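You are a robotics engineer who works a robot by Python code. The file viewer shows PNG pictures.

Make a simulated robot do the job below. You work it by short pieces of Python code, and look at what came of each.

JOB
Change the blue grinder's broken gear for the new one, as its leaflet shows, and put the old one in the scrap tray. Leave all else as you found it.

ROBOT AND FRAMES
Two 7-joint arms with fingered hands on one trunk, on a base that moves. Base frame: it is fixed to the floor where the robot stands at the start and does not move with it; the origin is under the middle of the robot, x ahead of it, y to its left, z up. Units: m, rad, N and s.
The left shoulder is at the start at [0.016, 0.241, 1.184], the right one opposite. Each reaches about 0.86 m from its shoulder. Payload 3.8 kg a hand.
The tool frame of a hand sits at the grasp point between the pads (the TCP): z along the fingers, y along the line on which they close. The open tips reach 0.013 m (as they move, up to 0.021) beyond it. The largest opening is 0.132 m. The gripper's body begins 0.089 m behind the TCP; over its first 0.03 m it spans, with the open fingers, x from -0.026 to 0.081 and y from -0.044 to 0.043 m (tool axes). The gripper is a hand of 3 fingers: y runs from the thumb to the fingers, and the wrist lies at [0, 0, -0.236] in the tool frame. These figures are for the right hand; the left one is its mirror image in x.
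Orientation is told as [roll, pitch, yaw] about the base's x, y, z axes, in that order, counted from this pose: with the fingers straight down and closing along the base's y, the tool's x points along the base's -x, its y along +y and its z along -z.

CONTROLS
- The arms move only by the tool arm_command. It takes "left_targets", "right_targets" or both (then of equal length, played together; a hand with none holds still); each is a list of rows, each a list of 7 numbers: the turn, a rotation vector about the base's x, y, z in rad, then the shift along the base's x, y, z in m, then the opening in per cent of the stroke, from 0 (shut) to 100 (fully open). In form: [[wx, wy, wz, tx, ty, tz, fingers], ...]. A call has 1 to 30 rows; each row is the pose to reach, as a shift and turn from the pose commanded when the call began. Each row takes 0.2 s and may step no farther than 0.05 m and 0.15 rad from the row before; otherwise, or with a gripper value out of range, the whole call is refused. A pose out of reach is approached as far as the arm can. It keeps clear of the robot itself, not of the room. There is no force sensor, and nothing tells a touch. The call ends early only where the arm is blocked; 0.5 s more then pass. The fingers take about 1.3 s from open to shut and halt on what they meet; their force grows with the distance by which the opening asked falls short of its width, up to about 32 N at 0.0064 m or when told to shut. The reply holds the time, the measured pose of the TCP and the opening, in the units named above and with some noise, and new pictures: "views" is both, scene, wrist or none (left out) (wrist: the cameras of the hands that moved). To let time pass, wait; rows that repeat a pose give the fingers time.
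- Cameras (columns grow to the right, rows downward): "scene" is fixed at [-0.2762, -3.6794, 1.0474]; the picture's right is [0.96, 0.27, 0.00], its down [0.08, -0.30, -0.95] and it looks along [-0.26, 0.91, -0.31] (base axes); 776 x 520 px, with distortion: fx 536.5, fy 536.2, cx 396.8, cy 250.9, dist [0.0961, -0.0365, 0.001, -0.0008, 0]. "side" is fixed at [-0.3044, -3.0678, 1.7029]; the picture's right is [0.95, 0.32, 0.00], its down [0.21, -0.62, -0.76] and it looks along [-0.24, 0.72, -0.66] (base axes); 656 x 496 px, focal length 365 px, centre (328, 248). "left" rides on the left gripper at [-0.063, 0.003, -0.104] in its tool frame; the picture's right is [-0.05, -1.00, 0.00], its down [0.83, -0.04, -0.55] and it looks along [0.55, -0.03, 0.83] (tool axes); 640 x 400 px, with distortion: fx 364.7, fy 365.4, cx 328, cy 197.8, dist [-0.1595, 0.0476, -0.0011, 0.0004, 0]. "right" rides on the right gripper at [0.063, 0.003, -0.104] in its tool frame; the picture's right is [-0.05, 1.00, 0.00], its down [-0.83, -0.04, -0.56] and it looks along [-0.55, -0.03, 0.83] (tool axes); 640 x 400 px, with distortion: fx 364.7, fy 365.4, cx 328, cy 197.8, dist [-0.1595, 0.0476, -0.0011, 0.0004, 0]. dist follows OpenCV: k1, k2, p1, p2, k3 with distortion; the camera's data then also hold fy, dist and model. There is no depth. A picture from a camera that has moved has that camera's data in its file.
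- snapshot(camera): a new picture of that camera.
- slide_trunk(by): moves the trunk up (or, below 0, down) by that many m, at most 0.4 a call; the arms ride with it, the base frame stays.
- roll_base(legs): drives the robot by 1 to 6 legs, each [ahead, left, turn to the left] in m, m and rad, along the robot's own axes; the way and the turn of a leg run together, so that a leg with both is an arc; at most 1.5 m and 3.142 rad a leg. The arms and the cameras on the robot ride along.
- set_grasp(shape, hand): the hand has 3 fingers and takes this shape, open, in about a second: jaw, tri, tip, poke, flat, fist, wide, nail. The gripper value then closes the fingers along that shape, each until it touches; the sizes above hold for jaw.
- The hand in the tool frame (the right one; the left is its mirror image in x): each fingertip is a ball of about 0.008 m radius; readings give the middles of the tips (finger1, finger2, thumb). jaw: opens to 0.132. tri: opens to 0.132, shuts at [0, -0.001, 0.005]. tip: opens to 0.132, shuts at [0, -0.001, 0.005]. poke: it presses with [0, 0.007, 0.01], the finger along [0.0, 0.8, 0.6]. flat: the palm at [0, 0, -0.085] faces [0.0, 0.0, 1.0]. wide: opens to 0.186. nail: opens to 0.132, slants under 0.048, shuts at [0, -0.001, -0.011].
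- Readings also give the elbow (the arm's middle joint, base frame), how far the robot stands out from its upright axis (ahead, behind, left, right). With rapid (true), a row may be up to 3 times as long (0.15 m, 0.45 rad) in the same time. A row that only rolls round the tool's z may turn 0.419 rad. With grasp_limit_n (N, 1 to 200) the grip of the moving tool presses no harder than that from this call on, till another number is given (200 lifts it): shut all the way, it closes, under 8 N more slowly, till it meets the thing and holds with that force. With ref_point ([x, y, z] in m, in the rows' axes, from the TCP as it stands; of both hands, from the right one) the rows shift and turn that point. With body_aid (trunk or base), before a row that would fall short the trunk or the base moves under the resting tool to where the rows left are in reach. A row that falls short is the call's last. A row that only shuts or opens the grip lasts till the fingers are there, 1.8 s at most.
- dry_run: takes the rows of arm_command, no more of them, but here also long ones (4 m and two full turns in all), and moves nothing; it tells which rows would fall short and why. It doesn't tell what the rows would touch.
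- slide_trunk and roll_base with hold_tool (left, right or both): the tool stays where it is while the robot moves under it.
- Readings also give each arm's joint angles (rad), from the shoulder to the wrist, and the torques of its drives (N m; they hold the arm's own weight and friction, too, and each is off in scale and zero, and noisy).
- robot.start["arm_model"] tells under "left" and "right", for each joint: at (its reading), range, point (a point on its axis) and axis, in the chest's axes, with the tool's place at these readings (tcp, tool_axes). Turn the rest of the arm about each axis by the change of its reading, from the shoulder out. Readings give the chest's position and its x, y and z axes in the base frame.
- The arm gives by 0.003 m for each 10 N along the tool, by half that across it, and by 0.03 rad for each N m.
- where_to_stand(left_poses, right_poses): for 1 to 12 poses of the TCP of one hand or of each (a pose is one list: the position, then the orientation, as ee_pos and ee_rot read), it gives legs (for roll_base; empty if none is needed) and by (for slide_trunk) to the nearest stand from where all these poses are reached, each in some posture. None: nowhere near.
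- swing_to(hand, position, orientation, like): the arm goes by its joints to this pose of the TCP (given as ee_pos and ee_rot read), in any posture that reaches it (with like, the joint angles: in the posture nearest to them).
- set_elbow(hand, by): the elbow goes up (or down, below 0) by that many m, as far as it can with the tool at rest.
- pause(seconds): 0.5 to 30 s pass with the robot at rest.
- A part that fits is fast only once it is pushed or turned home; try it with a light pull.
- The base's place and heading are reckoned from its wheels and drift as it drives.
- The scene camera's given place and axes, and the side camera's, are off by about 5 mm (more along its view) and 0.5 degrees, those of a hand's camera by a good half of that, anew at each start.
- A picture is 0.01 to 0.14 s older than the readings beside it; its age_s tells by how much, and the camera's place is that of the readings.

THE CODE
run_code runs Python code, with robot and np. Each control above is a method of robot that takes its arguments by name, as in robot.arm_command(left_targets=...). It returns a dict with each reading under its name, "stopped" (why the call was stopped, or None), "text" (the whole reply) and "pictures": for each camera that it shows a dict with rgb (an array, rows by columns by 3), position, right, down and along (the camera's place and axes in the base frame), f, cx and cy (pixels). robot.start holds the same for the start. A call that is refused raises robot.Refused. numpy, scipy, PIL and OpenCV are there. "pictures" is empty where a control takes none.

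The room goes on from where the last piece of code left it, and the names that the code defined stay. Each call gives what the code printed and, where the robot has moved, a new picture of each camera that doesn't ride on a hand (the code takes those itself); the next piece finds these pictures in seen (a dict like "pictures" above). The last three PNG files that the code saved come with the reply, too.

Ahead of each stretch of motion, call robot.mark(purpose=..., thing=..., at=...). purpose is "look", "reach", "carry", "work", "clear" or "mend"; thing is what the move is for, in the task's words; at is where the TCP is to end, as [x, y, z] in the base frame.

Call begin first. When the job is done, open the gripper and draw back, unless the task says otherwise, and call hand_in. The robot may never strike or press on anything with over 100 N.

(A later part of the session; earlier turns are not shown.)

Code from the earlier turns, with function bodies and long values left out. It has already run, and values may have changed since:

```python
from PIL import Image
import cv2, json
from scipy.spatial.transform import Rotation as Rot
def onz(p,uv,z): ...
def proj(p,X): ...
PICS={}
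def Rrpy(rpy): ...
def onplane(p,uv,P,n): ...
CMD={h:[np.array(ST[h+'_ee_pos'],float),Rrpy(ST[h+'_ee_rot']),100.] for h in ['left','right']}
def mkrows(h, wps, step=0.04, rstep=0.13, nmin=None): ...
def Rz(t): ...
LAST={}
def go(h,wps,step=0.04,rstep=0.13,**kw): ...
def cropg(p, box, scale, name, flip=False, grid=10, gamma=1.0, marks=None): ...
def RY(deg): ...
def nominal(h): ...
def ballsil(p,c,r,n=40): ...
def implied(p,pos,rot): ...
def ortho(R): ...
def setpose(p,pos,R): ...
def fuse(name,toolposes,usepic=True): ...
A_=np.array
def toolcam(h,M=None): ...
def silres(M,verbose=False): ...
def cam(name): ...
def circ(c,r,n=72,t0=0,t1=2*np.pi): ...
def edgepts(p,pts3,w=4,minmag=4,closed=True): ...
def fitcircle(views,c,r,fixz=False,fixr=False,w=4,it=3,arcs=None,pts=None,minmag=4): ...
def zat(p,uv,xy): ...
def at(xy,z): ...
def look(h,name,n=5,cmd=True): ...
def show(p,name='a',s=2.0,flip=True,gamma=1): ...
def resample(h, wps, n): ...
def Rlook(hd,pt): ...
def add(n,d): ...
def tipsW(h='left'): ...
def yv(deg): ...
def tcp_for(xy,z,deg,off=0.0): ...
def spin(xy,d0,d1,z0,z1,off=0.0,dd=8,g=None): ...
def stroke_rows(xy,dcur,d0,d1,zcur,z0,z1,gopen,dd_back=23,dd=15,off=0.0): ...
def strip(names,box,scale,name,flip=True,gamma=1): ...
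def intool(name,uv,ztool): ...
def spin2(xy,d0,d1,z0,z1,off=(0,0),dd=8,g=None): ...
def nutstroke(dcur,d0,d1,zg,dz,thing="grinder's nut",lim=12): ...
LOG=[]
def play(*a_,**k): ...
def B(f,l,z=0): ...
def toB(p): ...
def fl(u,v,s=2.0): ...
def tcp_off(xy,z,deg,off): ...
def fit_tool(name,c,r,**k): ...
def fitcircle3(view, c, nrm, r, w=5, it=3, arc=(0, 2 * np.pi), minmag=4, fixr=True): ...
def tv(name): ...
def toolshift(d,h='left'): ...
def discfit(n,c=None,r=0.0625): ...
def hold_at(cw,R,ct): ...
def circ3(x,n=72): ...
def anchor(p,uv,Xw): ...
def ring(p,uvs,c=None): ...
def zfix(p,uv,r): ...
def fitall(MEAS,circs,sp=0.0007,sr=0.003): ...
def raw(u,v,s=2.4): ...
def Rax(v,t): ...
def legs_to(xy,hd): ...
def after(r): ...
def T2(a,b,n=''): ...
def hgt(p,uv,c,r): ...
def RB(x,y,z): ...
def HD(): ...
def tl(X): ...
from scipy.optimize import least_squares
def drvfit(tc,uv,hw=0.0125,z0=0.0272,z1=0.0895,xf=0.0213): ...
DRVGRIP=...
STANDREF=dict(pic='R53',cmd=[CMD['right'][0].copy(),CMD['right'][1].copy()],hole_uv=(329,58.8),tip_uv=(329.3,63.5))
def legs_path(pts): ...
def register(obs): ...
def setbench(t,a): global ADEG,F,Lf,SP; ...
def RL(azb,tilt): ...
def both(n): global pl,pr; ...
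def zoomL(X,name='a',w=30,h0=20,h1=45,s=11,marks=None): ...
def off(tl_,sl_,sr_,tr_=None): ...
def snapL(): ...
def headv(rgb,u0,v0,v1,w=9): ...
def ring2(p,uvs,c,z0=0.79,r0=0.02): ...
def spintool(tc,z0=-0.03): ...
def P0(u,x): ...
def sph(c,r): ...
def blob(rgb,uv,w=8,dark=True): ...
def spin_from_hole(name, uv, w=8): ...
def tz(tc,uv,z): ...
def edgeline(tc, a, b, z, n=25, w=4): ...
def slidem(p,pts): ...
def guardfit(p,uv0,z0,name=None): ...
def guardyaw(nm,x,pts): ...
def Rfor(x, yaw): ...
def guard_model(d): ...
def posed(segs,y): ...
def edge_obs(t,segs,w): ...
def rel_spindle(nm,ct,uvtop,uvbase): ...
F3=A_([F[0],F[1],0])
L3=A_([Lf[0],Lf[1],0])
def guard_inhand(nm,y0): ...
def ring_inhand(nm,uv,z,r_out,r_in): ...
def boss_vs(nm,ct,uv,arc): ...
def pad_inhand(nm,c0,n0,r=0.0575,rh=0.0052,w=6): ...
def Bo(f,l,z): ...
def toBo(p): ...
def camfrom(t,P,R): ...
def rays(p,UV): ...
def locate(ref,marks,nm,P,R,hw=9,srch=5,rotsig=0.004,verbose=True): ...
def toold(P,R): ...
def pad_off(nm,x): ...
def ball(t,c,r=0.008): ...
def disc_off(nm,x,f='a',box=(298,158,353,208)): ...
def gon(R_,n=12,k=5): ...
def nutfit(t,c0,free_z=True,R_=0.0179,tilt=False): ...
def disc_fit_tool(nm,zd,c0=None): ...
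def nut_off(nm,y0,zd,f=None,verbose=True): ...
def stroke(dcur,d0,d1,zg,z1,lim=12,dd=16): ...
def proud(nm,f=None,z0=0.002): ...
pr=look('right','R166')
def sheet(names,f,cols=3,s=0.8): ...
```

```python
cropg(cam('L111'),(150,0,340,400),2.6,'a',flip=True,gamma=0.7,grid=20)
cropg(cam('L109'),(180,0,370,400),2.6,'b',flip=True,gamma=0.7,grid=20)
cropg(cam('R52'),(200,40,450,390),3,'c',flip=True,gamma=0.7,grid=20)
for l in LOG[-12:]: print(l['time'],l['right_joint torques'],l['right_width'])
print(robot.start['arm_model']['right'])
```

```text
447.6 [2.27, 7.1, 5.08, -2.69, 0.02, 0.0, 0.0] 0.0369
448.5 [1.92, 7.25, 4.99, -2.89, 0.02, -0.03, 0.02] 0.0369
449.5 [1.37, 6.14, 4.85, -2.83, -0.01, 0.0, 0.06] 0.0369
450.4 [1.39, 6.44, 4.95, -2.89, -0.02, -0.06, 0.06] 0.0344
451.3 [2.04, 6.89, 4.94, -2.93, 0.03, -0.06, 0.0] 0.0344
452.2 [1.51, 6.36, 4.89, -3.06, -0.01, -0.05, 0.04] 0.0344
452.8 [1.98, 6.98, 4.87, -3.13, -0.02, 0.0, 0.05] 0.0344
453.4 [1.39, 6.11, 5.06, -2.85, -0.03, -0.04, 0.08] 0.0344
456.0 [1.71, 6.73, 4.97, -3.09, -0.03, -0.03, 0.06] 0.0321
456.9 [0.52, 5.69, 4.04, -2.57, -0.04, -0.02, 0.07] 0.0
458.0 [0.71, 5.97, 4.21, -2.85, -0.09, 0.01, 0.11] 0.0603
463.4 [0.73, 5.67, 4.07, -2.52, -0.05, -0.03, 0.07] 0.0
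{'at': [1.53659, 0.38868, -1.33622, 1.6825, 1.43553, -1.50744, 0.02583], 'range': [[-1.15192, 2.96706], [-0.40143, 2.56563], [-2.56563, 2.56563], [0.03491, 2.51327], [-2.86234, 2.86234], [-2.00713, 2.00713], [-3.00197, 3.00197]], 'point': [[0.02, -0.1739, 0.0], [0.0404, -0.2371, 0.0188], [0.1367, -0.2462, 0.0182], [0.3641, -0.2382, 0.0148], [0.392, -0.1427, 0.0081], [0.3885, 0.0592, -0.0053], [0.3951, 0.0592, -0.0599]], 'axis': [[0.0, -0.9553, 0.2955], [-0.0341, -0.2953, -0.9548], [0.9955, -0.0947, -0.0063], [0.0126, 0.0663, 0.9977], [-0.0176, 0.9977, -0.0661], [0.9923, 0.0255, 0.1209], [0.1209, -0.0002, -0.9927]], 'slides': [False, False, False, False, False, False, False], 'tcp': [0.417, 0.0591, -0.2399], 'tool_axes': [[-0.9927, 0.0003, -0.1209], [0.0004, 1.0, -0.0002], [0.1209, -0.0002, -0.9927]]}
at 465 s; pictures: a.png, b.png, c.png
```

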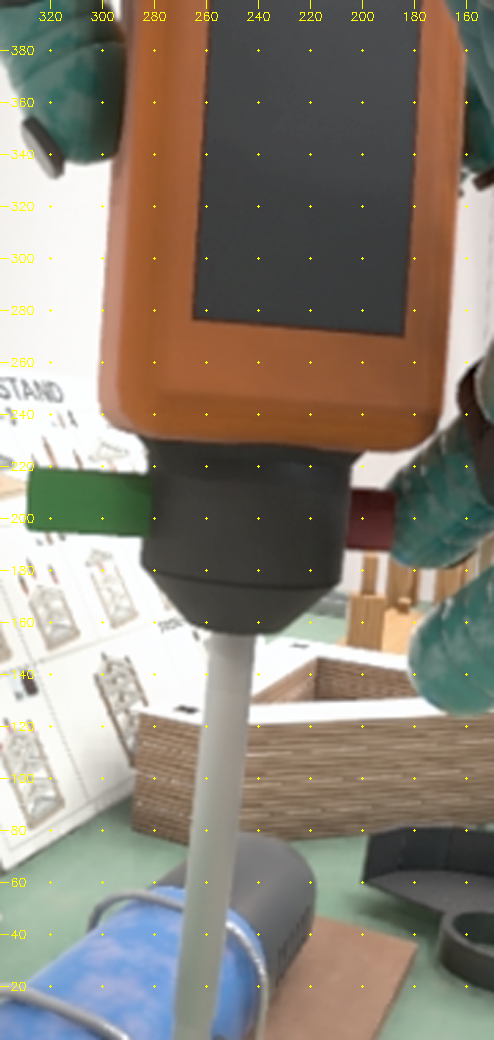

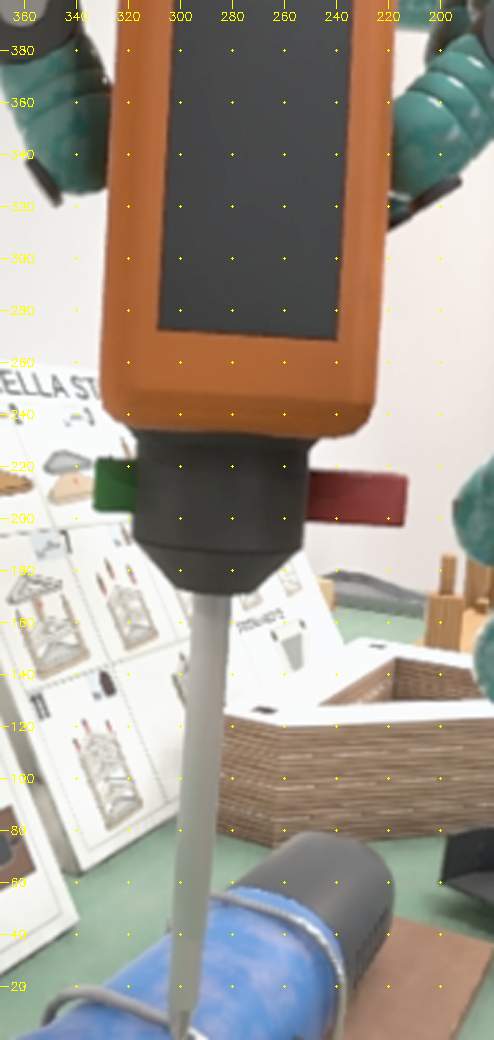

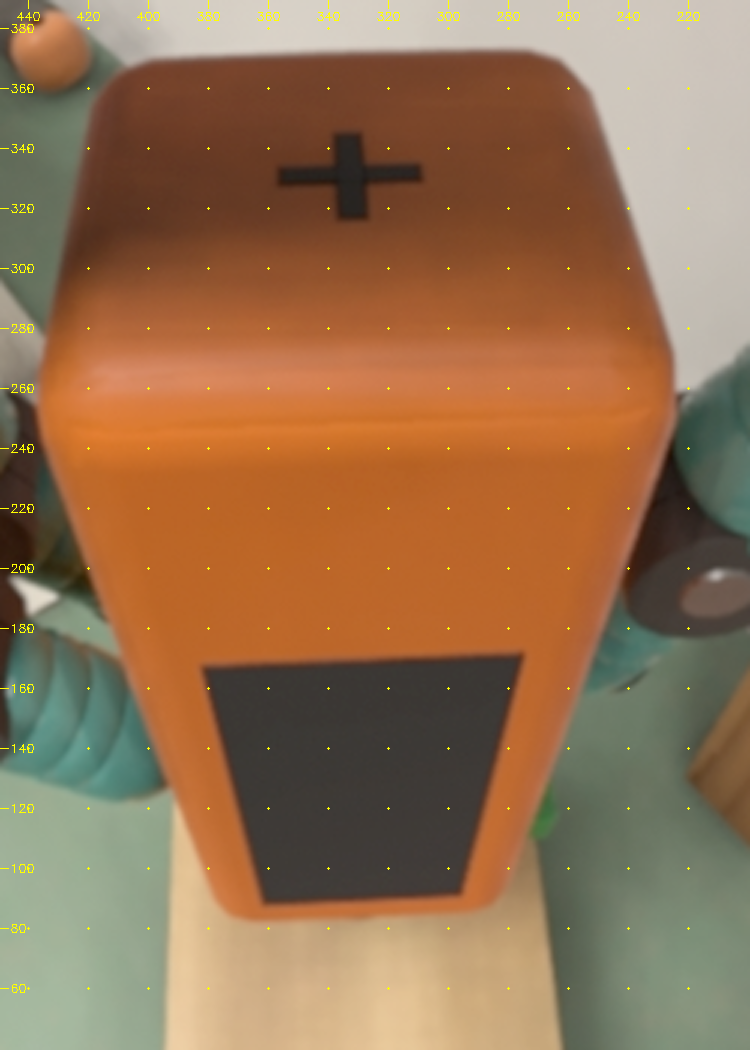

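```python
def intool(p,P,R):
    q=dict(p); q['position']=R.T@(A_(p['position'])-P)
    for k in('right','down','along'): q[k]=R.T@A_(p[k])
    return q
for nm,rn,pts in(('L109','R109',{'plateBL':((308.5,272.7),-.02),'plateBR':((240,269),-.02),'bodybot':((280,232.5),-.016),'bodyL':((330,260),-.016),'bodyR':((225.5,260),-.016),'collarL':((318,195),0),'collarR':((252,195),0),'coneL0':((318,190),0),'coneL1':((304,172.5),0),'coneR1':((270,171.5),0),'shaftL':((295,160),0),'shaftR':((281,160),0),'green':((333,213),0),'red':((213,207),0),'knobT':((230,218),0),'knobB':((230,198),0),'tip':((301,0),0)}),
                  ('L111','R111',{'green':((329,208),0),'red':((188,200),0),'collarL':((284,190),0),'collarR':((207,185),0)})):
    q=intool(cam(nm),*PICS[rn]['tool']); print(nm,'cam',np.round(q['position'],3))
    for k_,(uv,x_) in pts.items(): print('  ',k_,np.round(onplane(q,uv,A_([x_,0,0]),A_([1.,0,0]))*1000,1))
t=tv('R52')
for k_,(uv,x_) in {'plateTL':((382,167),.02),'plateTR':((275,171.5),.02),'plateBL':((361.5,88.5),.02),'plateBR':((296,91.5),.02),'cross':((333,331),0),'bot':((330,84),.017),'fartop':((335,371),-.016),'L':((436,255),.017),'R':((225,262),.017)}.items(): print(k_,np.round(onplane(t,uv,A_([x_,0,0]),A_([1.,0,0]))*1000,1))
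```

```text
L109 cam [-0.159 -0.012  0.048]
   plateBL [-20.   -9.5  34.6]
   plateBR [-20.   16.5  34.8]
   bodybot [-16.    2.3  49.3]
   bodyL [-16.  -17.6  39.4]
   bodyR [-16.   23.2  37.6]
   collarL [  0.  -11.9  66.5]
   collarR [ 0.  17.1 65.3]
   coneL0 [  0.  -11.8  68.7]
   coneL1 [ 0.  -5.3 76.2]
   coneR1 [ 0.   9.7 76. ]
   shaftL [ 0.  -1.  81.6]
   shaftR [ 0.   5.2 81.4]
   green [  0.  -18.8  58.9]
   red [ 0.  34.1 59.2]
   knobT [ 0.  26.2 54.7]
   knobB [ 0.  26.8 63.5]
   tip [  0.    0.6 161.8]
L111 cam [-0.135 -0.026  0.048]
   green [  0.  -30.7  58.6]
   red [ 0.  22.5 59.3]
   collarL [  0.  -13.6  64.6]
   collarR [ 0.  15.6 65.3]
plateTL [ 20.   12.8 -27. ]
plateTR [ 20.  -13.4 -27. ]
plateBL [20.  12.9 37.5]
plateBR [ 20.  -13.1  37.7]
cross [  0.   -0.3 -59. ]
bot [17.   0.3 56.2]
fartop [-16.   -0.5 -58.8]
L [ 17.   19.5 -55.6]
R [ 17.  -19.9 -55.5]
at 465 s; pictures: none, as the robot has not moved
```

```python
# driver frame: s along the axis from the top end to the bit (z), green = -y, plates at +-x
def drv_wire():
    W=[]; h=0.02
    def line(a,b,n=14): a=A_(a,dtype=float);b=A_(b,dtype=float); return a+(b-a)*np.linspace(0,1,n)[:,None]
    for sx in(1,-1):
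        W.append(np.vstack([line((sx*h,-.013,.032),(sx*h,.013,.032),6),line((sx*h,.013,.032),(sx*h,.013,.0966)),line((sx*h,.013,.0966),(sx*h,-.013,.0966),6),line((sx*h,-.013,.0966),(sx*h,-.013,.032))]))
    e=0.0188
    W.append(np.vstack([line((a*e,b*e,0.003),(a*e,b*e,0.109),20) for a in(1,-1) for b in(1,-1)]))
    W.append(np.vstack([circ([0,0,0.1305],0.0145,24),circ([0,0,0.138],0.0075,16)]))
    W.append(line((0,0,0.138),(0,0,0.224),20))
    return W
def posedR(W,P,R): return [w@R.T+P for w in W]
def drv_pnp(obs,P0,R0_):
    def f(v):
        R=Rot.from_rotvec(v[3:]).as_matrix()@R0_; o=[]
        for p,X,uv in obs:
            if X[0]=='axis':
                a,b=proj(p,A_([[0,0,X[1]],[0,0,X[2]]])@R.T+P0+v[:3]); dd=(b-a)/np.linalg.norm(b-a); o.append([np.cross(dd,A_(uv)-a)])
            else: o.append(proj(p,R@A_(X)+P0+v[:3])[0]-A_(uv))
        return np.concatenate(o)
    s=least_squares(f,np.zeros(6),x_scale=[.001]*3+[.01]*3); print('res',np.round(s.fun,1)); return P0+s.x[:3],Rot.from_rotvec(s.x[3:]).as_matrix()@R0_
p=cam('R166'); Z3=A_([0,0,1.])
dz=-L3; dx=0.53*F3+0.85*Z3; dy=np.cross(dz,dx); print('y dir (red)',dy@F3,dy@Z3)
R0d=np.stack([dx/np.linalg.norm(dx),dy/np.linalg.norm(dy),dz],1)
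sg=1 if dy@F3<0 else -1
obs=[(p,(0.02,sg*0.013,0.032),(300.3,141.7)),(p,(0.02,-sg*0.013,0.032),(282.5,142.3)),(p,(0.02,sg*0.013,0.0966),(283.2,88.8)),(p,(0.02,-sg*0.013,0.0966),(264.3,91.7)),
     (p,('axis',0.14,0.16),(269.7,45)),(p,('axis',0.17,0.19),(256,2)),(p,(0,0,0.138),(270.6,47.5))]
DP,DR=drv_pnp(obs,B(0.125,-0.44,0.765),R0d)
print('top end',toB(DP),'cone',toB(DP+DR[:,2]*0.138),'tip',toB(DP+DR[:,2]*0.224)); print('axes in bench',np.round(np.stack([F3,L3,Z3])@DR,3))
cropg(p,(230,0,340,190),6,'a',flip=True,gamma=0.8,marks=[proj(p,w) for w in posedR(drv_wire(),DP,DR)])
for nm_,uv in(('frame back edge',fl(650,545)),('frame back edge',fl(712,795)),('inner corner',fl(608,754))): print(nm_,toB(onz(p,uv,0.796)))
print('leaflet corners',toB(onz(p,fl(568,300),0.721)))
```

```text
y dir (red) -0.8500000000000001 0.53
res [ 0.3 -0.1 -0.2  0.1 -0.1  0.1 -0.2 -0.2 -0.2  0.1  0.2  0.1]
top end [ 0.1405 -0.3835  0.7358] cone [ 0.1436 -0.5215  0.7364] tip [ 0.1456 -0.6074  0.7368]
axes in bench [[ 0.42  -0.907  0.023]
 [ 0.014 -0.019 -1.   ]
 [ 0.907  0.42   0.004]]
frame back edge [ 0.1127 -0.4439  0.796 ]
frame back edge [ 0.1096 -0.5658  0.796 ]
inner corner [ 0.0691 -0.5378  0.796 ]
leaflet corners [ 0.1123 -0.2044  0.721 ]
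at 465 s; pictures: a.png
```

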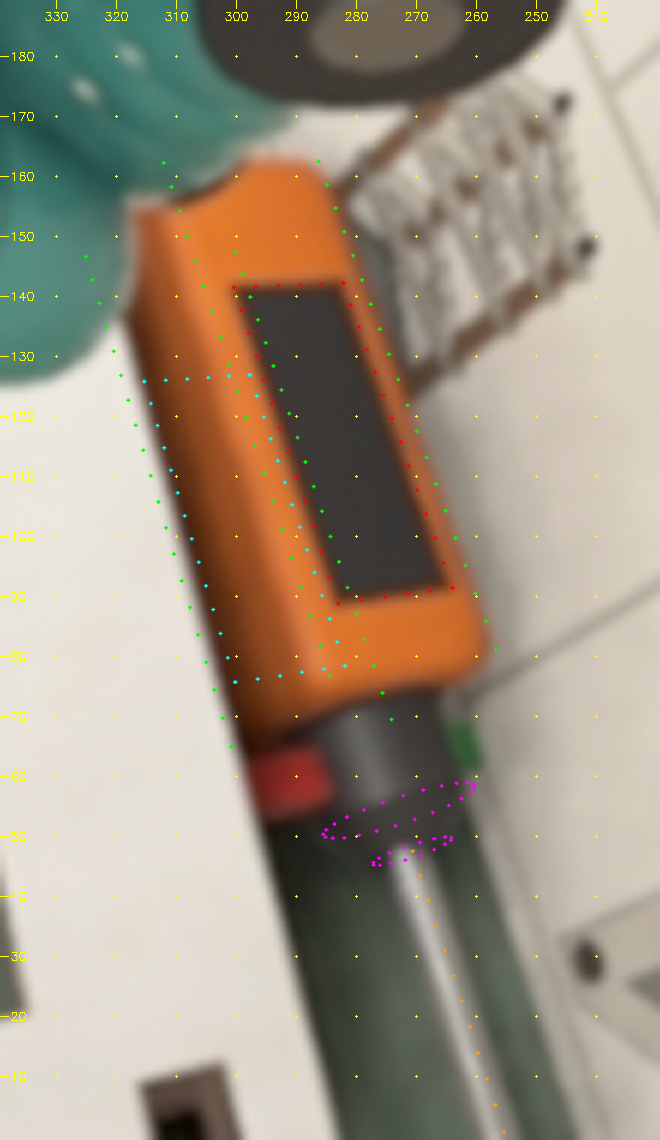

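```python
AM=robot.start['arm_model']
def chest(): return A_(LAST['chest position']),A_(LAST['chest axes']).T
def fk(h,q,ch):
    m=AM[h]; R=np.eye(3); t=np.zeros(3); pts=[]
    for i in range(7):
        p=A_(m['point'][i]); a=A_(m['axis'][i]); a=a/np.linalg.norm(a); pts.append(R@p+t)
        Ri=Rot.from_rotvec(a*(q[i]-m['at'][i])).as_matrix(); t=R@(p-Ri@p)+t; R=R@Ri
    P=R@A_(m['tcp'])+t; Rt=R@A_(m['tool_axes']).T
    return ch[0]+ch[1]@P,ch[1]@Rt,[ch[0]+ch[1]@p for p in pts]
for h in('left','right'):
    P,R,pts=fk(h,LAST[h+'_joint angles'],chest()); print(h,np.round(P-A_(LAST[h+'_ee_pos']),4),np.round(Rot.from_matrix(R@Rrpy(LAST[h+'_ee_rot']).T).as_rotvec(),3),np.round(pts[3]-A_(LAST[h+'_elbow']),3))
print(LAST['chest position'],LAST['chest axes'],LAST['robot x, y, heading'],LAST['stands out'],LAST['trunk travel left (down, up)'])
print(AM['left']['range'])
def chest_at(fl_,hd_b):
    x,y,h=LAST['robot x, y, heading']; P,R=chest(); T=Rz(np.radians(hd_b+ADEG)-h); return B(fl_[0],fl_[1],0)+T@(P-A_([x,y,0])),T@R
def ik(h,P,R,q0,ch,w=0.02):
    rg=A_(AM[h]['range']); q0=np.clip(A_(q0,dtype=float),rg[:,0]+0.06,rg[:,1]-0.06)
    def f(q):
        p,r,_=fk(h,q,ch); return np.r_[(p-P)*100,Rot.from_matrix(r@R.T).as_rotvec()*20,(q-q0)*w]
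    s=least_squares(f,q0,bounds=(rg[:,0]+0.05,rg[:,1]-0.05)); return s.x,np.linalg.norm(s.fun[:3])*10,np.linalg.norm(s.fun[3:6])/20
def Rb(x,y,z):
    M=np.stack([F3,L3,Z3],1); return M@np.stack([A_(x,dtype=float),A_(y,dtype=float),A_(z,dtype=float)],1)
def Rins(phi):
    c,s=np.cos(np.radians(phi)),np.sin(np.radians(phi)); z=A_([c,s,0]); y=A_([0,0,-1.]); return Rb(np.cross(y,z),y,z)
def Rpick(tilt):
    t=np.radians(tilt); z=A_([-np.sin(t),0,-np.cos(t)]); y=A_([0,-1.,0]); return Rb(np.cross(y,z),y,z)
qL=A_([1.3,0.3,-1.1,1.3,-1.9,1.5,1.5])
for st,hd in(((-0.34,-0.871),-21.6),((-0.33,-0.92),-15),((-0.32,-0.95),-20),((-0.33,-0.98),-10)):
    ch=chest_at(st,hd); print('stand',st,hd,'shoulder',np.round(toB(fk('left',qL,ch)[2][1]),3))
    q=qL
    for nm_,P,R in(('tray',B(0.335,-0.94,0.75),RL(-28,25)),('pickup',B(0.14,-0.46,0.88),Rpick(8)),('pick',B(0.14,-0.46,0.748),Rpick(8)),('hold',B(0.08,-0.68,0.98),Rpick(0)),('ins_hi',B(0.29,-0.80,0.97),Rins(25)),('ins',B(0.29,-0.80,0.881),Rins(25)),('ins_back',B(0.29-0.055,-0.80-0.025,0.881),Rins(25))):
        q,e,er=ik('left',P,R,q,ch); pts=fk('left',q,ch)[2]; print('  ',nm_,np.round(q,2),round(e,1),round(er,3),'elbow',np.round(toB(pts[3]),2),'wrist',np.round(toB(pts[5]),2))
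```

```text
left [-0.001   0.0005 -0.0004] [-0.     0.001  0.001] [-0.001  0.001 -0.001]
right [ 0.0015 -0.0008  0.0001] [-0.001 -0.002 -0.001] [-0.001 -0.    -0.001]
[0.2101, -0.0392, 1.183] [[0.5459, 0.8284, -0.1257], [-0.835, 0.5503, 0.0], [0.0692, 0.105, 0.9921]] [0.2186, -0.024, 0.987] [0.545, 0.28, 0.32, 0.555] [-0.481, 0.001]
[[-1.15192, 2.96706], [-0.40143, 2.56563], [-2.56563, 2.56563], [0.03491, 2.51327], [-2.86234, 2.86234], [-2.00713, 2.00713], [-3.00197, 3.00197]]
stand (-0.34, -0.871) -21.6 shoulder [-0.231 -0.659  1.192]
   tray [ 1.08  0.52 -0.96  0.94 -2.27  0.98  2.1 ] 0.0 0.0 elbow [ 0.05 -0.68  1.04] wrist [ 0.25 -0.89  0.96]
   pickup [ 0.76  1.83 -1.13  1.68 -1.27  1.18  1.96] 0.0 0.0 elbow [-0.08 -0.38  1.25] wrist [ 0.17 -0.46  1.11]
   pick [ 0.65  1.57 -1.22  1.49 -1.39  0.99  1.96] 0.0 0.0 elbow [-0.05 -0.39  1.17] wrist [ 0.17 -0.46  0.98]
   hold [ 1.11  1.69 -0.94  2.28 -1.43  1.44  2.84] 0.0 0.0 elbow [-0.04 -0.41  1.25] wrist [ 0.08 -0.68  1.22]
   ins_hi [ 1.71  0.61 -2.2   1.72 -2.61  1.96  2.6 ] 0.0 0.0 elbow [ 0.09 -0.72  1.21] wrist [ 0.08 -0.9   0.97]
   ins [ 1.52  0.48 -2.23  1.47 -2.66  1.9   2.66] 0.0 0.0 elbow [ 0.08 -0.74  1.13] wrist [ 0.08 -0.9   0.88]
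   ins_back [ 1.62  0.31 -2.36  1.56 -2.4   1.96  2.84] 0.0 0.0 elbow [ 0.06 -0.79  1.15] wrist [ 0.02 -0.92  0.88]
stand (-0.33, -0.92) -15 shoulder [-0.246 -0.697  1.192]
   tray [ 1.08  0.49 -0.97  0.96 -2.25  0.98  2.01] 0.0 0.0 elbow [ 0.04 -0.69  1.03] wrist [ 0.25 -0.89  0.96]
   pickup [ 0.72  1.69 -0.96  1.53 -1.35  1.32  1.85] 0.0 0.0 elbow [-0.1  -0.41  1.22] wrist [ 0.17 -0.46  1.11]
   pick [ 0.63  1.44 -1.05  1.33 -1.47  1.14  1.82] 0.0 0.0 elbow [-0.08 -0.42  1.14] wrist [ 0.17 -0.46  0.98]
   hold [ 1.01  1.64 -0.82  2.22 -1.44  1.5   2.69] 0.0 0.0 elbow [-0.08 -0.43  1.23] wrist [ 0.08 -0.68  1.22]
   ins_hi [ 1.65  0.65 -2.12  1.76 -2.8   1.96  2.5 ] 0.0 0.0 elbow [ 0.08 -0.7   1.19] wrist [ 0.08 -0.9   0.97]
   ins [ 1.49  0.5  -2.19  1.51 -2.81  1.89  2.61] 0.0 0.0 elbow [ 0.07 -0.73  1.13] wrist [ 0.08 -0.9   0.88]
   ins_back [ 1.62  0.31 -2.37  1.62 -2.51  1.96  2.84] 0.0 0.0 elbow [ 0.06 -0.8   1.15] wrist [ 0.02 -0.92  0.88]
stand (-0.32, -0.95) -20 shoulder [-0.217 -0.735  1.192]
   tray [ 0.92  0.69 -0.87  1.23 -2.31  1.04  2.09] 0.0 0.0 elbow [ 0.05 -0.67  1.02] wrist [ 0.25 -0.89  0.96]
   pickup [ 0.62  1.88 -1.09  1.55 -1.17  1.14  1.71] 0.0 0.0 elbow [-0.09 -0.45  1.26] wrist [ 0.17 -0.46  1.11]
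   pick [ 0.54  1.6  -1.17  1.36 -1.28  0.97  1.71] 0.0 0.0 elbow [-0.05 -0.45  1.18] wrist [ 0.17 -0.46  0.98]
   hold [ 0.84  1.97 -0.81  2.3  -1.34  1.27  2.58] 0.0 0.0 elbow [-0.1  -0.45  1.3 ] wrist [ 0.08 -0.68  1.22]
   ins_hi [ 1.76  0.71 -2.37  1.91 -2.64  1.96  2.76] 0.0 0.0 elbow [ 0.11 -0.76  1.23] wrist [ 0.08 -0.9   0.97]
   ins [ 1.55  0.58 -2.37  1.67 -2.67  1.92  2.83] 0.0 0.0 elbow [ 0.1  -0.77  1.15] wrist [ 0.08 -0.9   0.88]
   ins_back [ 1.64  0.42 -2.45  1.77 -2.44  1.96  2.95] 7.3 0.049 elbow [ 0.09 -0.83  1.16] wrist [ 0.03 -0.93  0.89]
stand (-0.33, -0.98) -10 shoulder [-0.266 -0.75   1.192]
   tray [ 1.08  0.51 -0.97  0.94 -2.18  0.95  1.88] 0.0 0.0 elbow [ 0.02 -0.72  1.04] wrist [ 0.25 -0.89  0.96]
   pickup [ 0.74  1.53 -0.82  1.27 -1.47  1.48  1.67] 0.0 0.0 elbow [-0.12 -0.46  1.18] wrist [ 0.17 -0.46  1.11]
   pick [ 0.67  1.29 -0.9   1.05 -1.57  1.28  1.59] 0.0 0.0 elbow [-0.1  -0.48  1.11] wrist [ 0.17 -0.46  0.98]
   hold [ 0.89  1.63 -0.7   2.11 -1.46  1.53  2.49] 0.0 0.0 elbow [-0.12 -0.46  1.22] wrist [ 0.08 -0.68  1.22]
   ins_hi [ 1.72  0.66 -2.25  1.78 -2.81  1.85  2.59] 0.0 0.0 elbow [ 0.06 -0.73  1.21] wrist [ 0.08 -0.9   0.97]
   ins [ 1.55  0.5  -2.32  1.54 -2.81  1.8   2.69] 0.0 0.0 elbow [ 0.05 -0.76  1.14] wrist [ 0.08 -0.9   0.88]
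   ins_back [ 1.58  0.41 -2.35  1.67 -2.7   1.96  2.79] 0.0 0.0 elbow [ 0.05 -0.79  1.14] wrist [ 0.02 -0.92  0.88]
at 465 s; pictures: none, as the robot has not moved
```

```python
rng=np.random.default_rng(0)
def allik(h,P,R,ch,n=40):
    rg=A_(AM[h]['range']); out=[]
    for i in range(n):
        q,e,er=ik(h,P,R,rg[:,0]+rng.random(7)*(rg[:,1]-rg[:,0]),ch,w=0.005)
        if e<1 and er<0.01:
            m=np.min(np.minimum(q-rg[:,0],rg[:,1]-q)); out.append((m,q,toB(fk(h,q,ch)[2][3])))
    return sorted(out,key=lambda t:-t[0])
for st,hd in(((-0.34,-0.871),-21.6),((-0.40,-0.95),-15),((-0.40,-1.05),0)):
    ch=chest_at(st,hd); print('stand',st,hd)
    for m,q,el in allik('left',B(0.29,-0.80,0.881),Rins(22),ch)[:7]: print('  ',round(m,2),np.round(q,2),np.round(el,2))
```

```text
stand (-0.34, -0.871) -21.6
   0.62 [ 0.45  0.27 -0.53  1.5   1.98  1.38  1.51] [-0.1  -0.64  0.89]
   0.62 [ 0.42  0.21 -0.46  1.5   1.91  1.32  1.48] [-0.11 -0.65  0.88]
   0.51 [ 0.51  0.37 -0.67  1.51 -1.05 -1.5  -1.58] [-0.07 -0.63  0.9 ]
   0.47 [ 0.37  0.07 -0.29  1.5   1.76  1.15  1.44] [-0.15 -0.68  0.87]
   0.28 [ 0.33 -0.12 -0.08  1.5  -1.58 -0.95 -1.73] [-0.18 -0.73  0.87]
   0.27 [ 0.71  0.55 -1.02  1.52  2.39  1.73  1.75] [-0.01 -0.61  0.95]
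   0.26 [ 0.73  0.57 -1.05  1.52 -0.72 -1.75 -1.37] [-0.01 -0.61  0.96]
stand (-0.4, -0.95) -15
   0.79 [ 0.58  0.38 -0.56  1.33 -1.03 -1.21 -1.53] [-0.14 -0.68  0.92]
   0.76 [ 0.57  0.36 -0.52  1.33 -1.06 -1.18 -1.54] [-0.15 -0.69  0.91]
   0.76 [ 0.57  0.36 -0.51  1.33 -1.06 -1.18 -1.54] [-0.15 -0.69  0.91]
   0.71 [ 0.64  0.46 -0.69  1.33 -0.93 -1.3  -1.47] [-0.12 -0.67  0.93]
   0.68 [ 0.53  0.28 -0.4   1.33  1.99  1.1   1.55] [-0.16 -0.7   0.9 ]
   0.62 [ 0.71  0.54 -0.85  1.34 -0.81 -1.39 -1.39] [-0.1  -0.66  0.95]
   0.58 [ 0.5   0.18 -0.26  1.33  1.87  0.99  1.51] [-0.18 -0.72  0.89]
stand (-0.4, -1.05) 0
   0.77 [ 0.72  0.36 -0.66  1.16 -1.   -0.98 -1.43] [-0.18 -0.74  0.94]
   0.73 [ 0.7   0.33 -0.59  1.15 -1.05 -0.94 -1.45] [-0.19 -0.75  0.93]
   0.73 [ 1.03  0.57 -1.35  1.17 -0.54 -1.28 -1.1 ] [-0.12 -0.71  1.02]
   0.72 [ 1.06  0.58 -1.4   1.17 -0.51 -1.29 -1.07] [-0.12 -0.71  1.03]
   0.7 [ 0.68  0.3  -0.53  1.15 -1.1  -0.91 -1.48] [-0.19 -0.76  0.93]
   0.68 [ 1.12  0.59 -1.51  1.17 -0.44 -1.32 -1.01] [-0.11 -0.71  1.04]
   0.67 [ 1.15  0.59 -1.56  1.17 -0.4  -1.33 -0.98] [-0.1  -0.71  1.05]
at 465 s; pictures: none, as the robot has not moved
```

```python
Gc=B(-0.108,0.075,0.7448); p1=CMD['left'][0].copy(); RO=RY(120)
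robot.mark(purpose='reach',thing="old gear",at=list(Gc))
go('left',[(at(p1,0.872),None,36,1),(B(-0.045,0.033,0.872),RY(126),32,2),(B(-0.10,0.07,0.84),RO,27,2),(at(Gc,0.775),RO,25,2)])
pl=look('left','L167'); show(pl,'a',2.0,gamma=0.7)
```

```text
left t 467.7 pos [0.3711 0.4039 0.7762] rot [-0.002  0.003  2.097] err mm [-0.2 -1.3  1.2] rerr [-0.002 -0.003  0.003] w 0.0325 
  q [1.145, 0.684, -1.23, 1.614, -1.95, 1.421, 0.684] 
  tau [14.21, 5.94, 8.22, 2.35, 0.12, 0.07, -0.23]
at 468 s; pictures: scene, side, a.png
```

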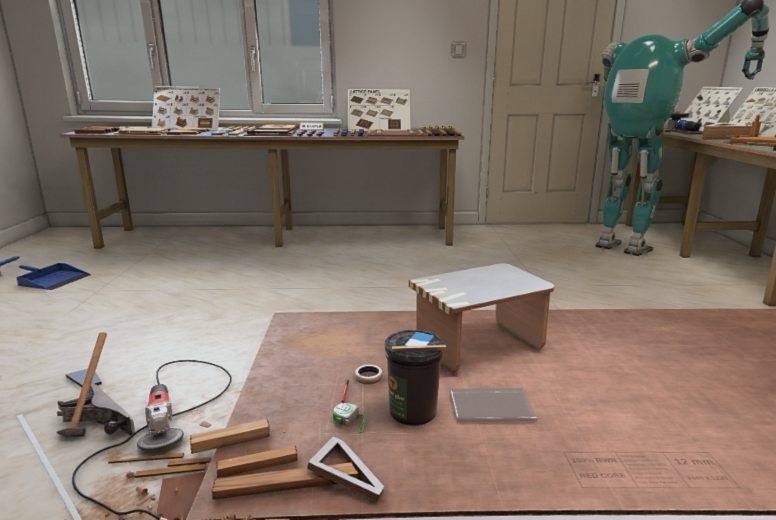

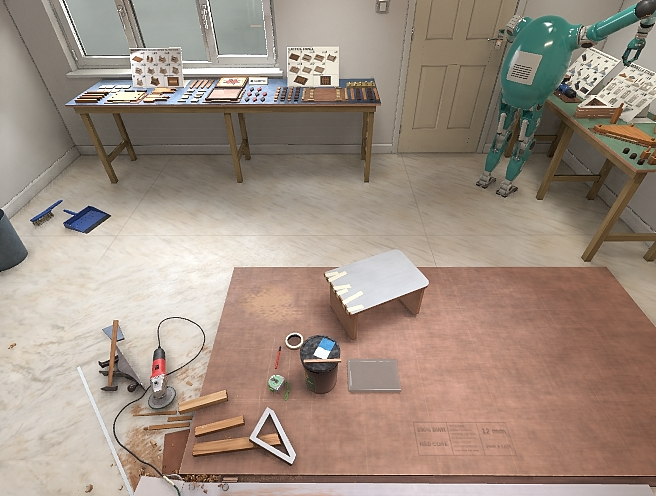

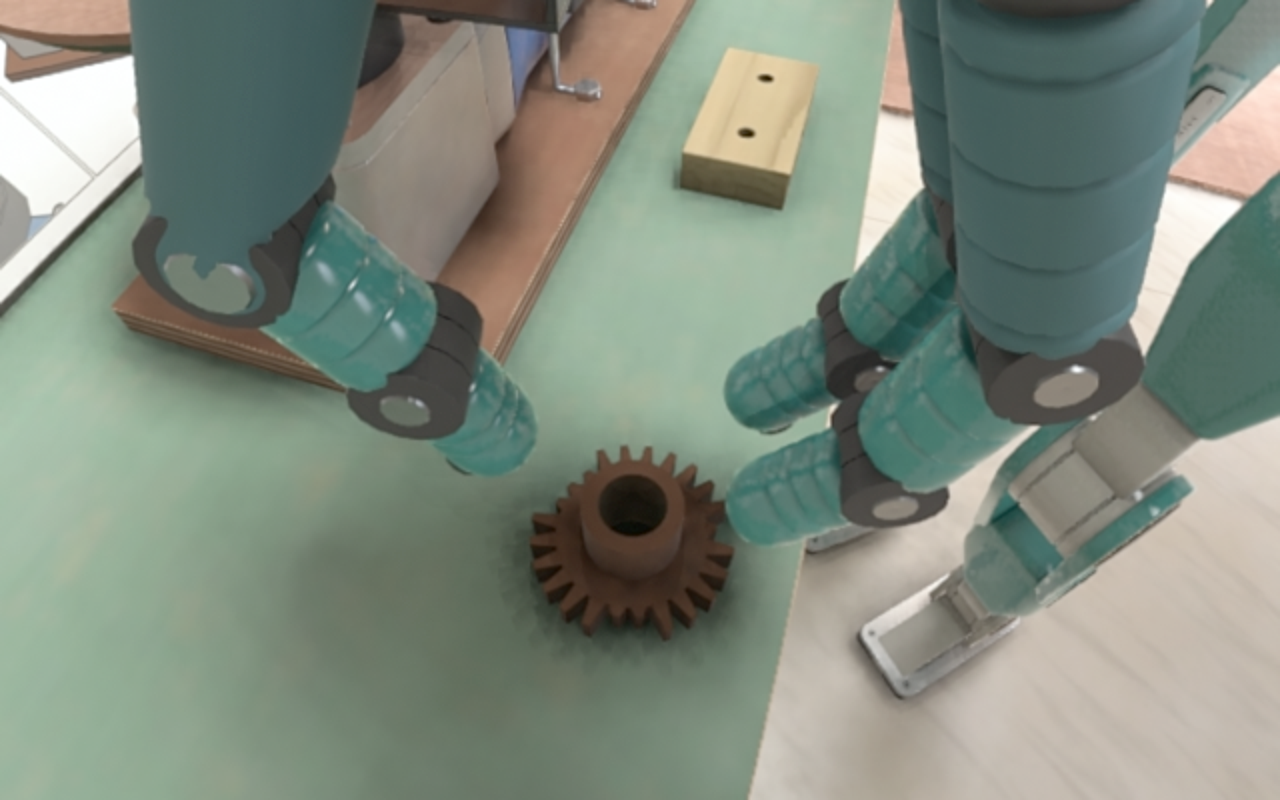

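```python
p=cam('L167'); c,r,e,_=fitcircle([p],onz(p,fl(633,504),0.7445),0.007,fixz=True,w=2.5); print(toB(c),r,e)
c2,r2,e,_=fitcircle([p],c,0.0105,fixz=True,w=2); print(toB(c2),r2,e)
Pg=at(c,0.7443)-RO@A_([0.0003,0.0015,0])+A_([0,0.0006,0]); print(toB(Pg))
assert np.linalg.norm(Pg[:2]-Gc[:2])<0.006
go('left',[(Pg+[0,0,0.01],None,24,2),(Pg,None,24,2)])
go('left',[(None,None,0,1),(None,None,0,3)],grasp_limit_n=13); print(LAST['left_fingertips'])
pl=look('left','L168',cmd=False); show(pl,'a',2.0,gamma=0.7); show(PICS['L56'],'b',2.0,gamma=0.7); print(PICS['L56']['tips'])
```

```text
[-0.1089  0.0742  0.7445] 0.007221532025716676 0.014175060176437135
[-0.1088  0.0743  0.7445] 0.011018887158898616 0.07603706659294313
[-0.1074  0.0754  0.7443]
left t 471.3 pos [0.3718 0.4037 0.7454] rot [0.    0.003 2.097] err mm [ 0.  -2.1  1.1] rerr [-0.003 -0.002  0.003] w 0.031 
  q [1.11, 0.649, -1.257, 1.548, -1.988, 1.368, 0.658] 
  tau [14.01, 5.57, 7.8, 2.57, -0.06, -0.03, -0.14]
left t 473.2 pos [0.3714 0.4041 0.7452] rot [0.    0.003 2.097] err mm [-0.4 -1.7  0.9] rerr [-0.003 -0.002  0.003] w 0.0135 
  q [1.11, 0.649, -1.257, 1.548, -1.988, 1.367, 0.658] 
  tau [13.83, 5.17, 7.84, 2.65, 0.02, -0.06, -0.15]
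[[-0.012, 0.0135, 0.0048], [0.012, 0.0123, 0.0045], [-0.0001, -0.0159, 0.0043]]
[[-0.0123, 0.0124, 0.004], [0.0118, 0.0138, 0.0052], [-0.0004, -0.0139, 0.0039]]
at 474 s; pictures: scene, side, a.png, b.png
```

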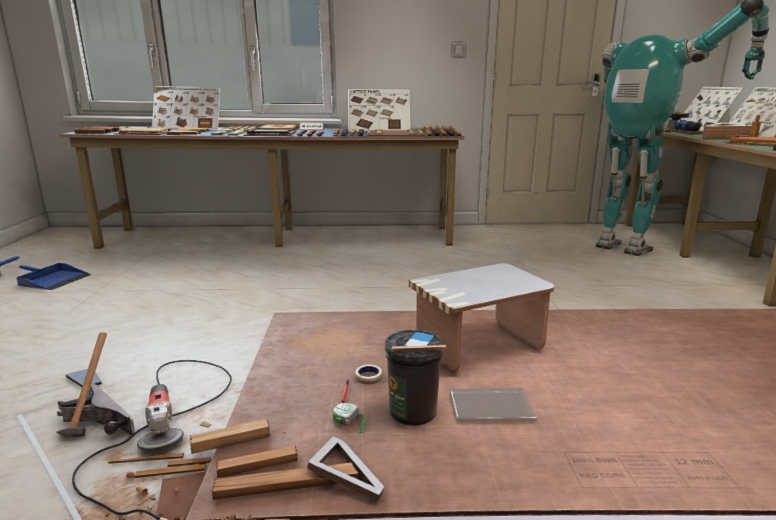

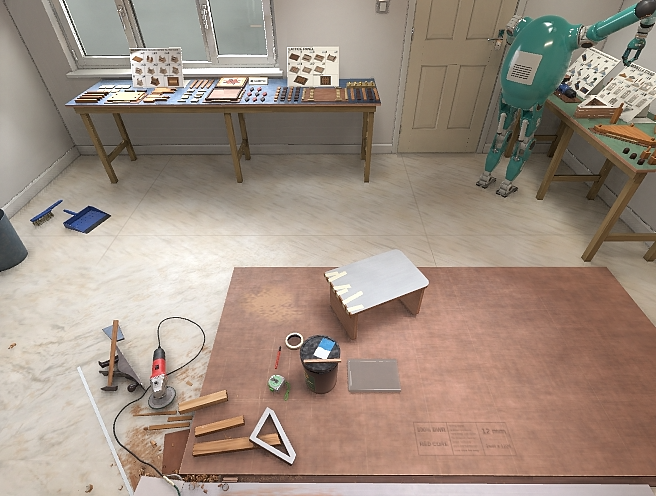

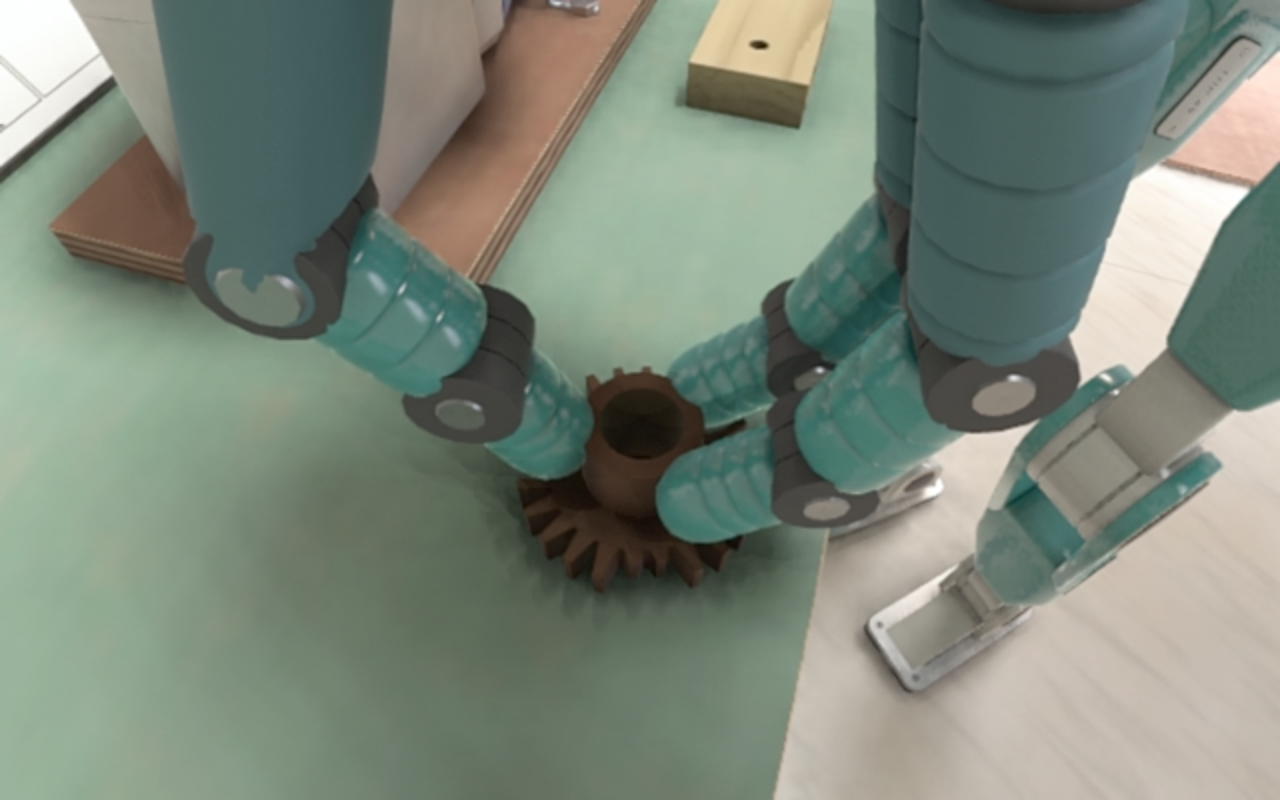

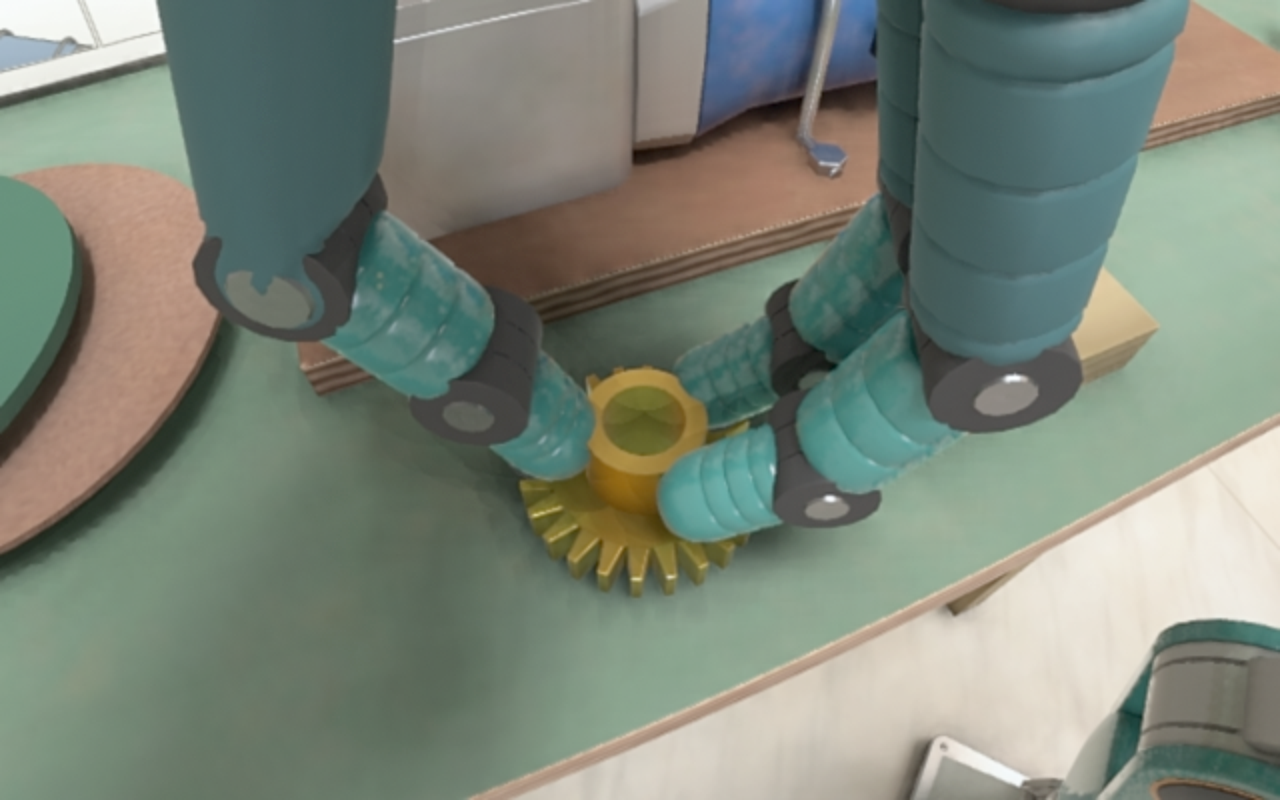

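```python
robot.mark(purpose='carry',thing="old gear",at=list(B(0.34,-0.945,0.748)))
p0=CMD['left'][0].copy()
go('left',[(p0+[0,0,0.008],None,0,1),(p0+[0,0,0.02],None,0,1)],quiet=True); print(LAST['left_width'],LAST['left_fingertips']); assert LAST['left_width']>0.009
Lr=mkrows('left',[(at(p0,0.82),RY(112),0,2),(at(p0+0.004*F3,0.89),RY(98),0,2),(RB(0.45,0.10,0.96),RY(HD()+20),0)])
Rr=[(CMD['right'][0],CMD['right'][1],min(100,100*(i+1)/len(Lr))) for i in range(len(Lr))]
play(left=Lr,right=Rr)
pl=look('left','L169'); show(pl,'a',2.0,gamma=0.8); print(LAST['left_fingertips'])
pr=look('right','R169'); show(pr,'b',2.0,gamma=0.8)
```

```text
0.0123 [[-0.012, 0.0135, 0.0048], [0.012, 0.0123, 0.0045], [-0.0001, -0.0159, 0.0043]]
left t 476.5 pos [0.3827 0.4056 0.9596] rot [0.001 0.004 1.33 ] err mm [-0.5 -1.  -0.4] rerr [-0.004  0.002 -0.006] w 0.0123 
  q [1.44, 0.794, -1.103, 1.735, -1.634, 1.662, -0.009] 
  tau [15.23, 6.17, 9.26, 0.49, 0.08, -0.04, -0.16]
right t 476.5 pos [ 0.7096 -0.1177  1.0411] rot [-0.001  0.     1.655] err mm [-2.8 -0.4  1.1] rerr [ 0.    -0.001 -0.003] w 0.0646 
  q [1.065, 2.477, -1.131, 2.354, 2.059, -1.201, -2.075] 
  tau [1.25, 6.47, 4.09, -2.47, 0.01, -0.02, 0.01]
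[[-0.012, 0.0135, 0.0048], [0.012, 0.0123, 0.0045], [-0.0001, -0.0159, 0.0043]]
at 477 s; pictures: scene, side, a.png, b.png
```

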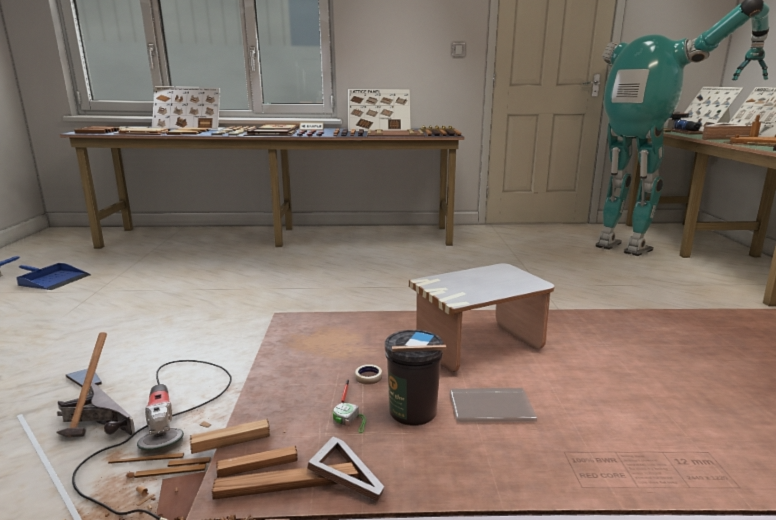

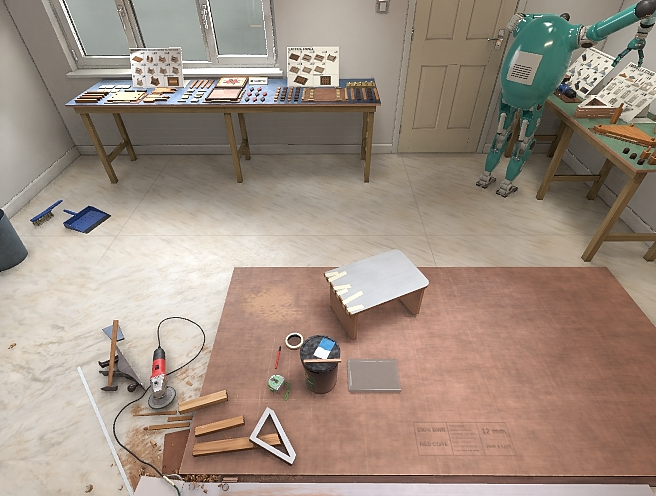

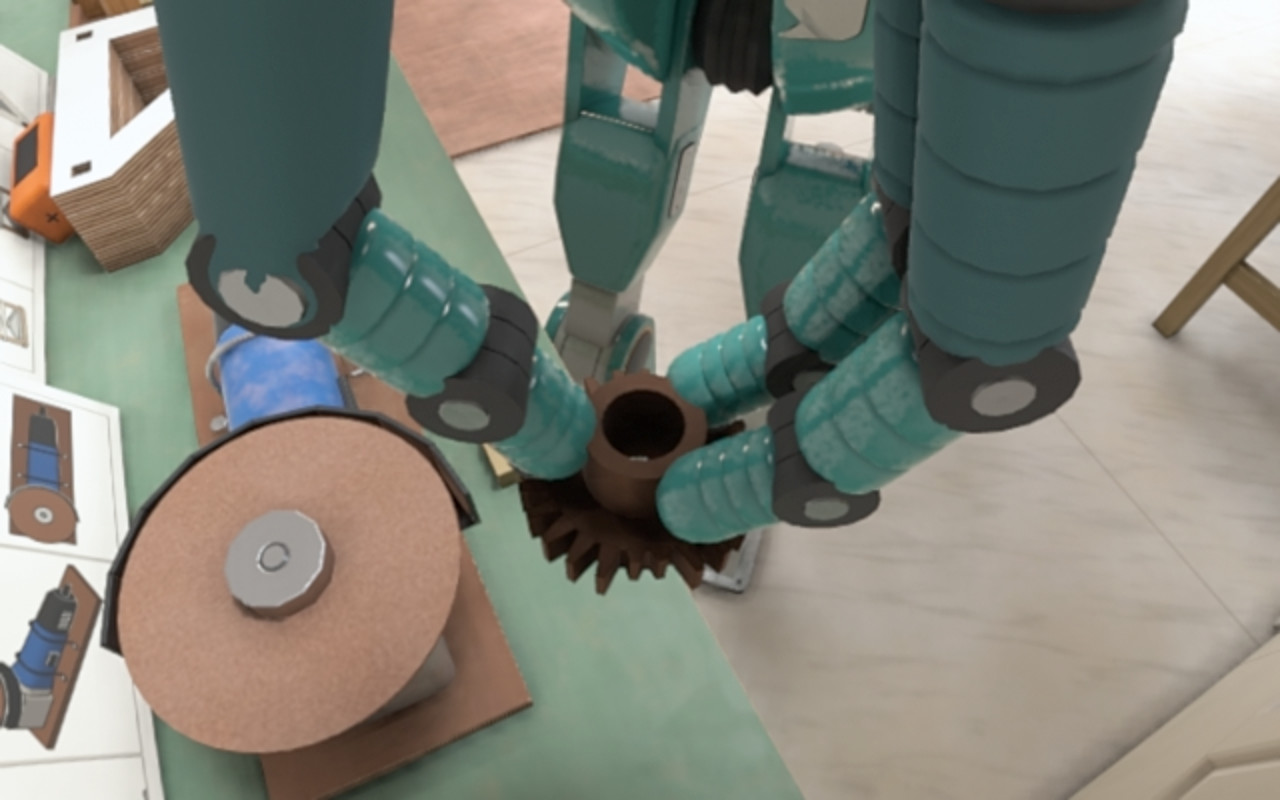

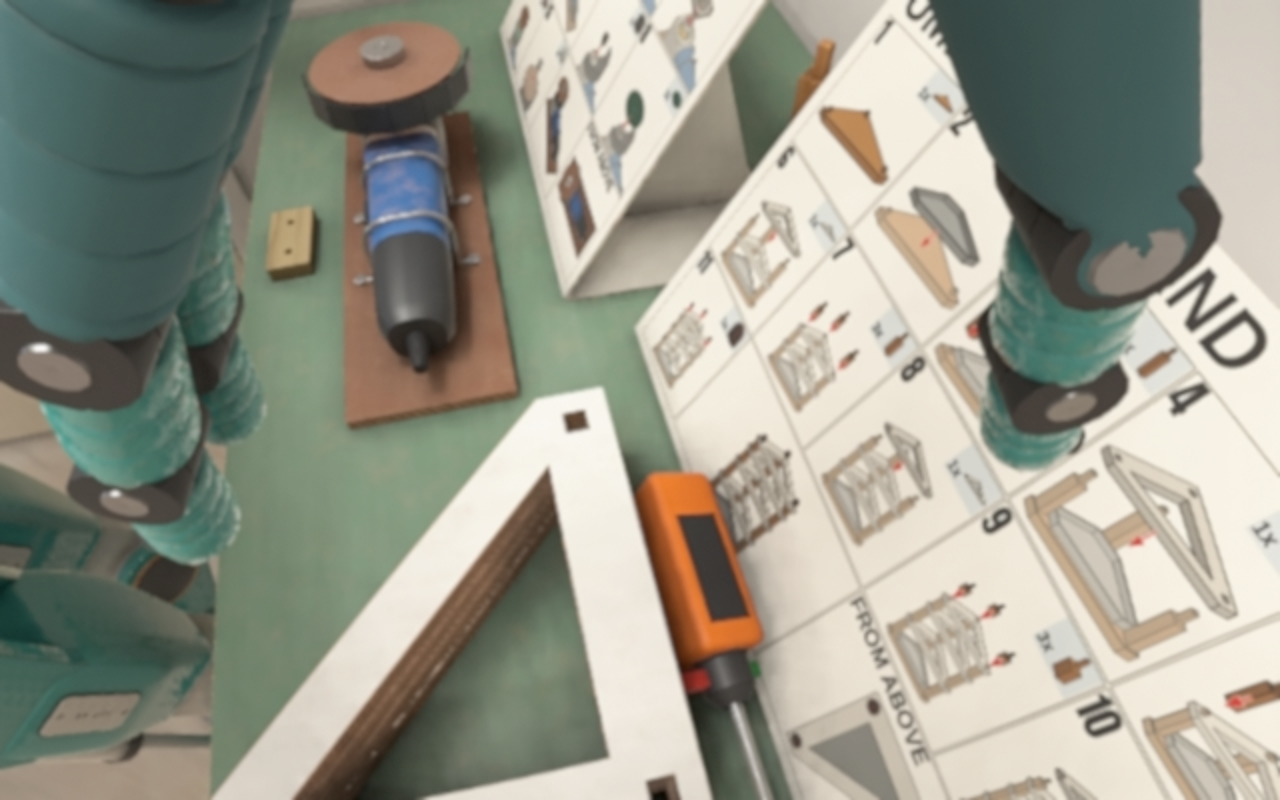

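```python
cropg(cam('L169'),(540,240,640,400),7,'a',flip=True,gamma=0.8)
cropg(cam('R169'),(230,0,390,250),4.6,'b',flip=True,gamma=0.8)
```

```text
at 477 s; pictures: a.png, b.png
```

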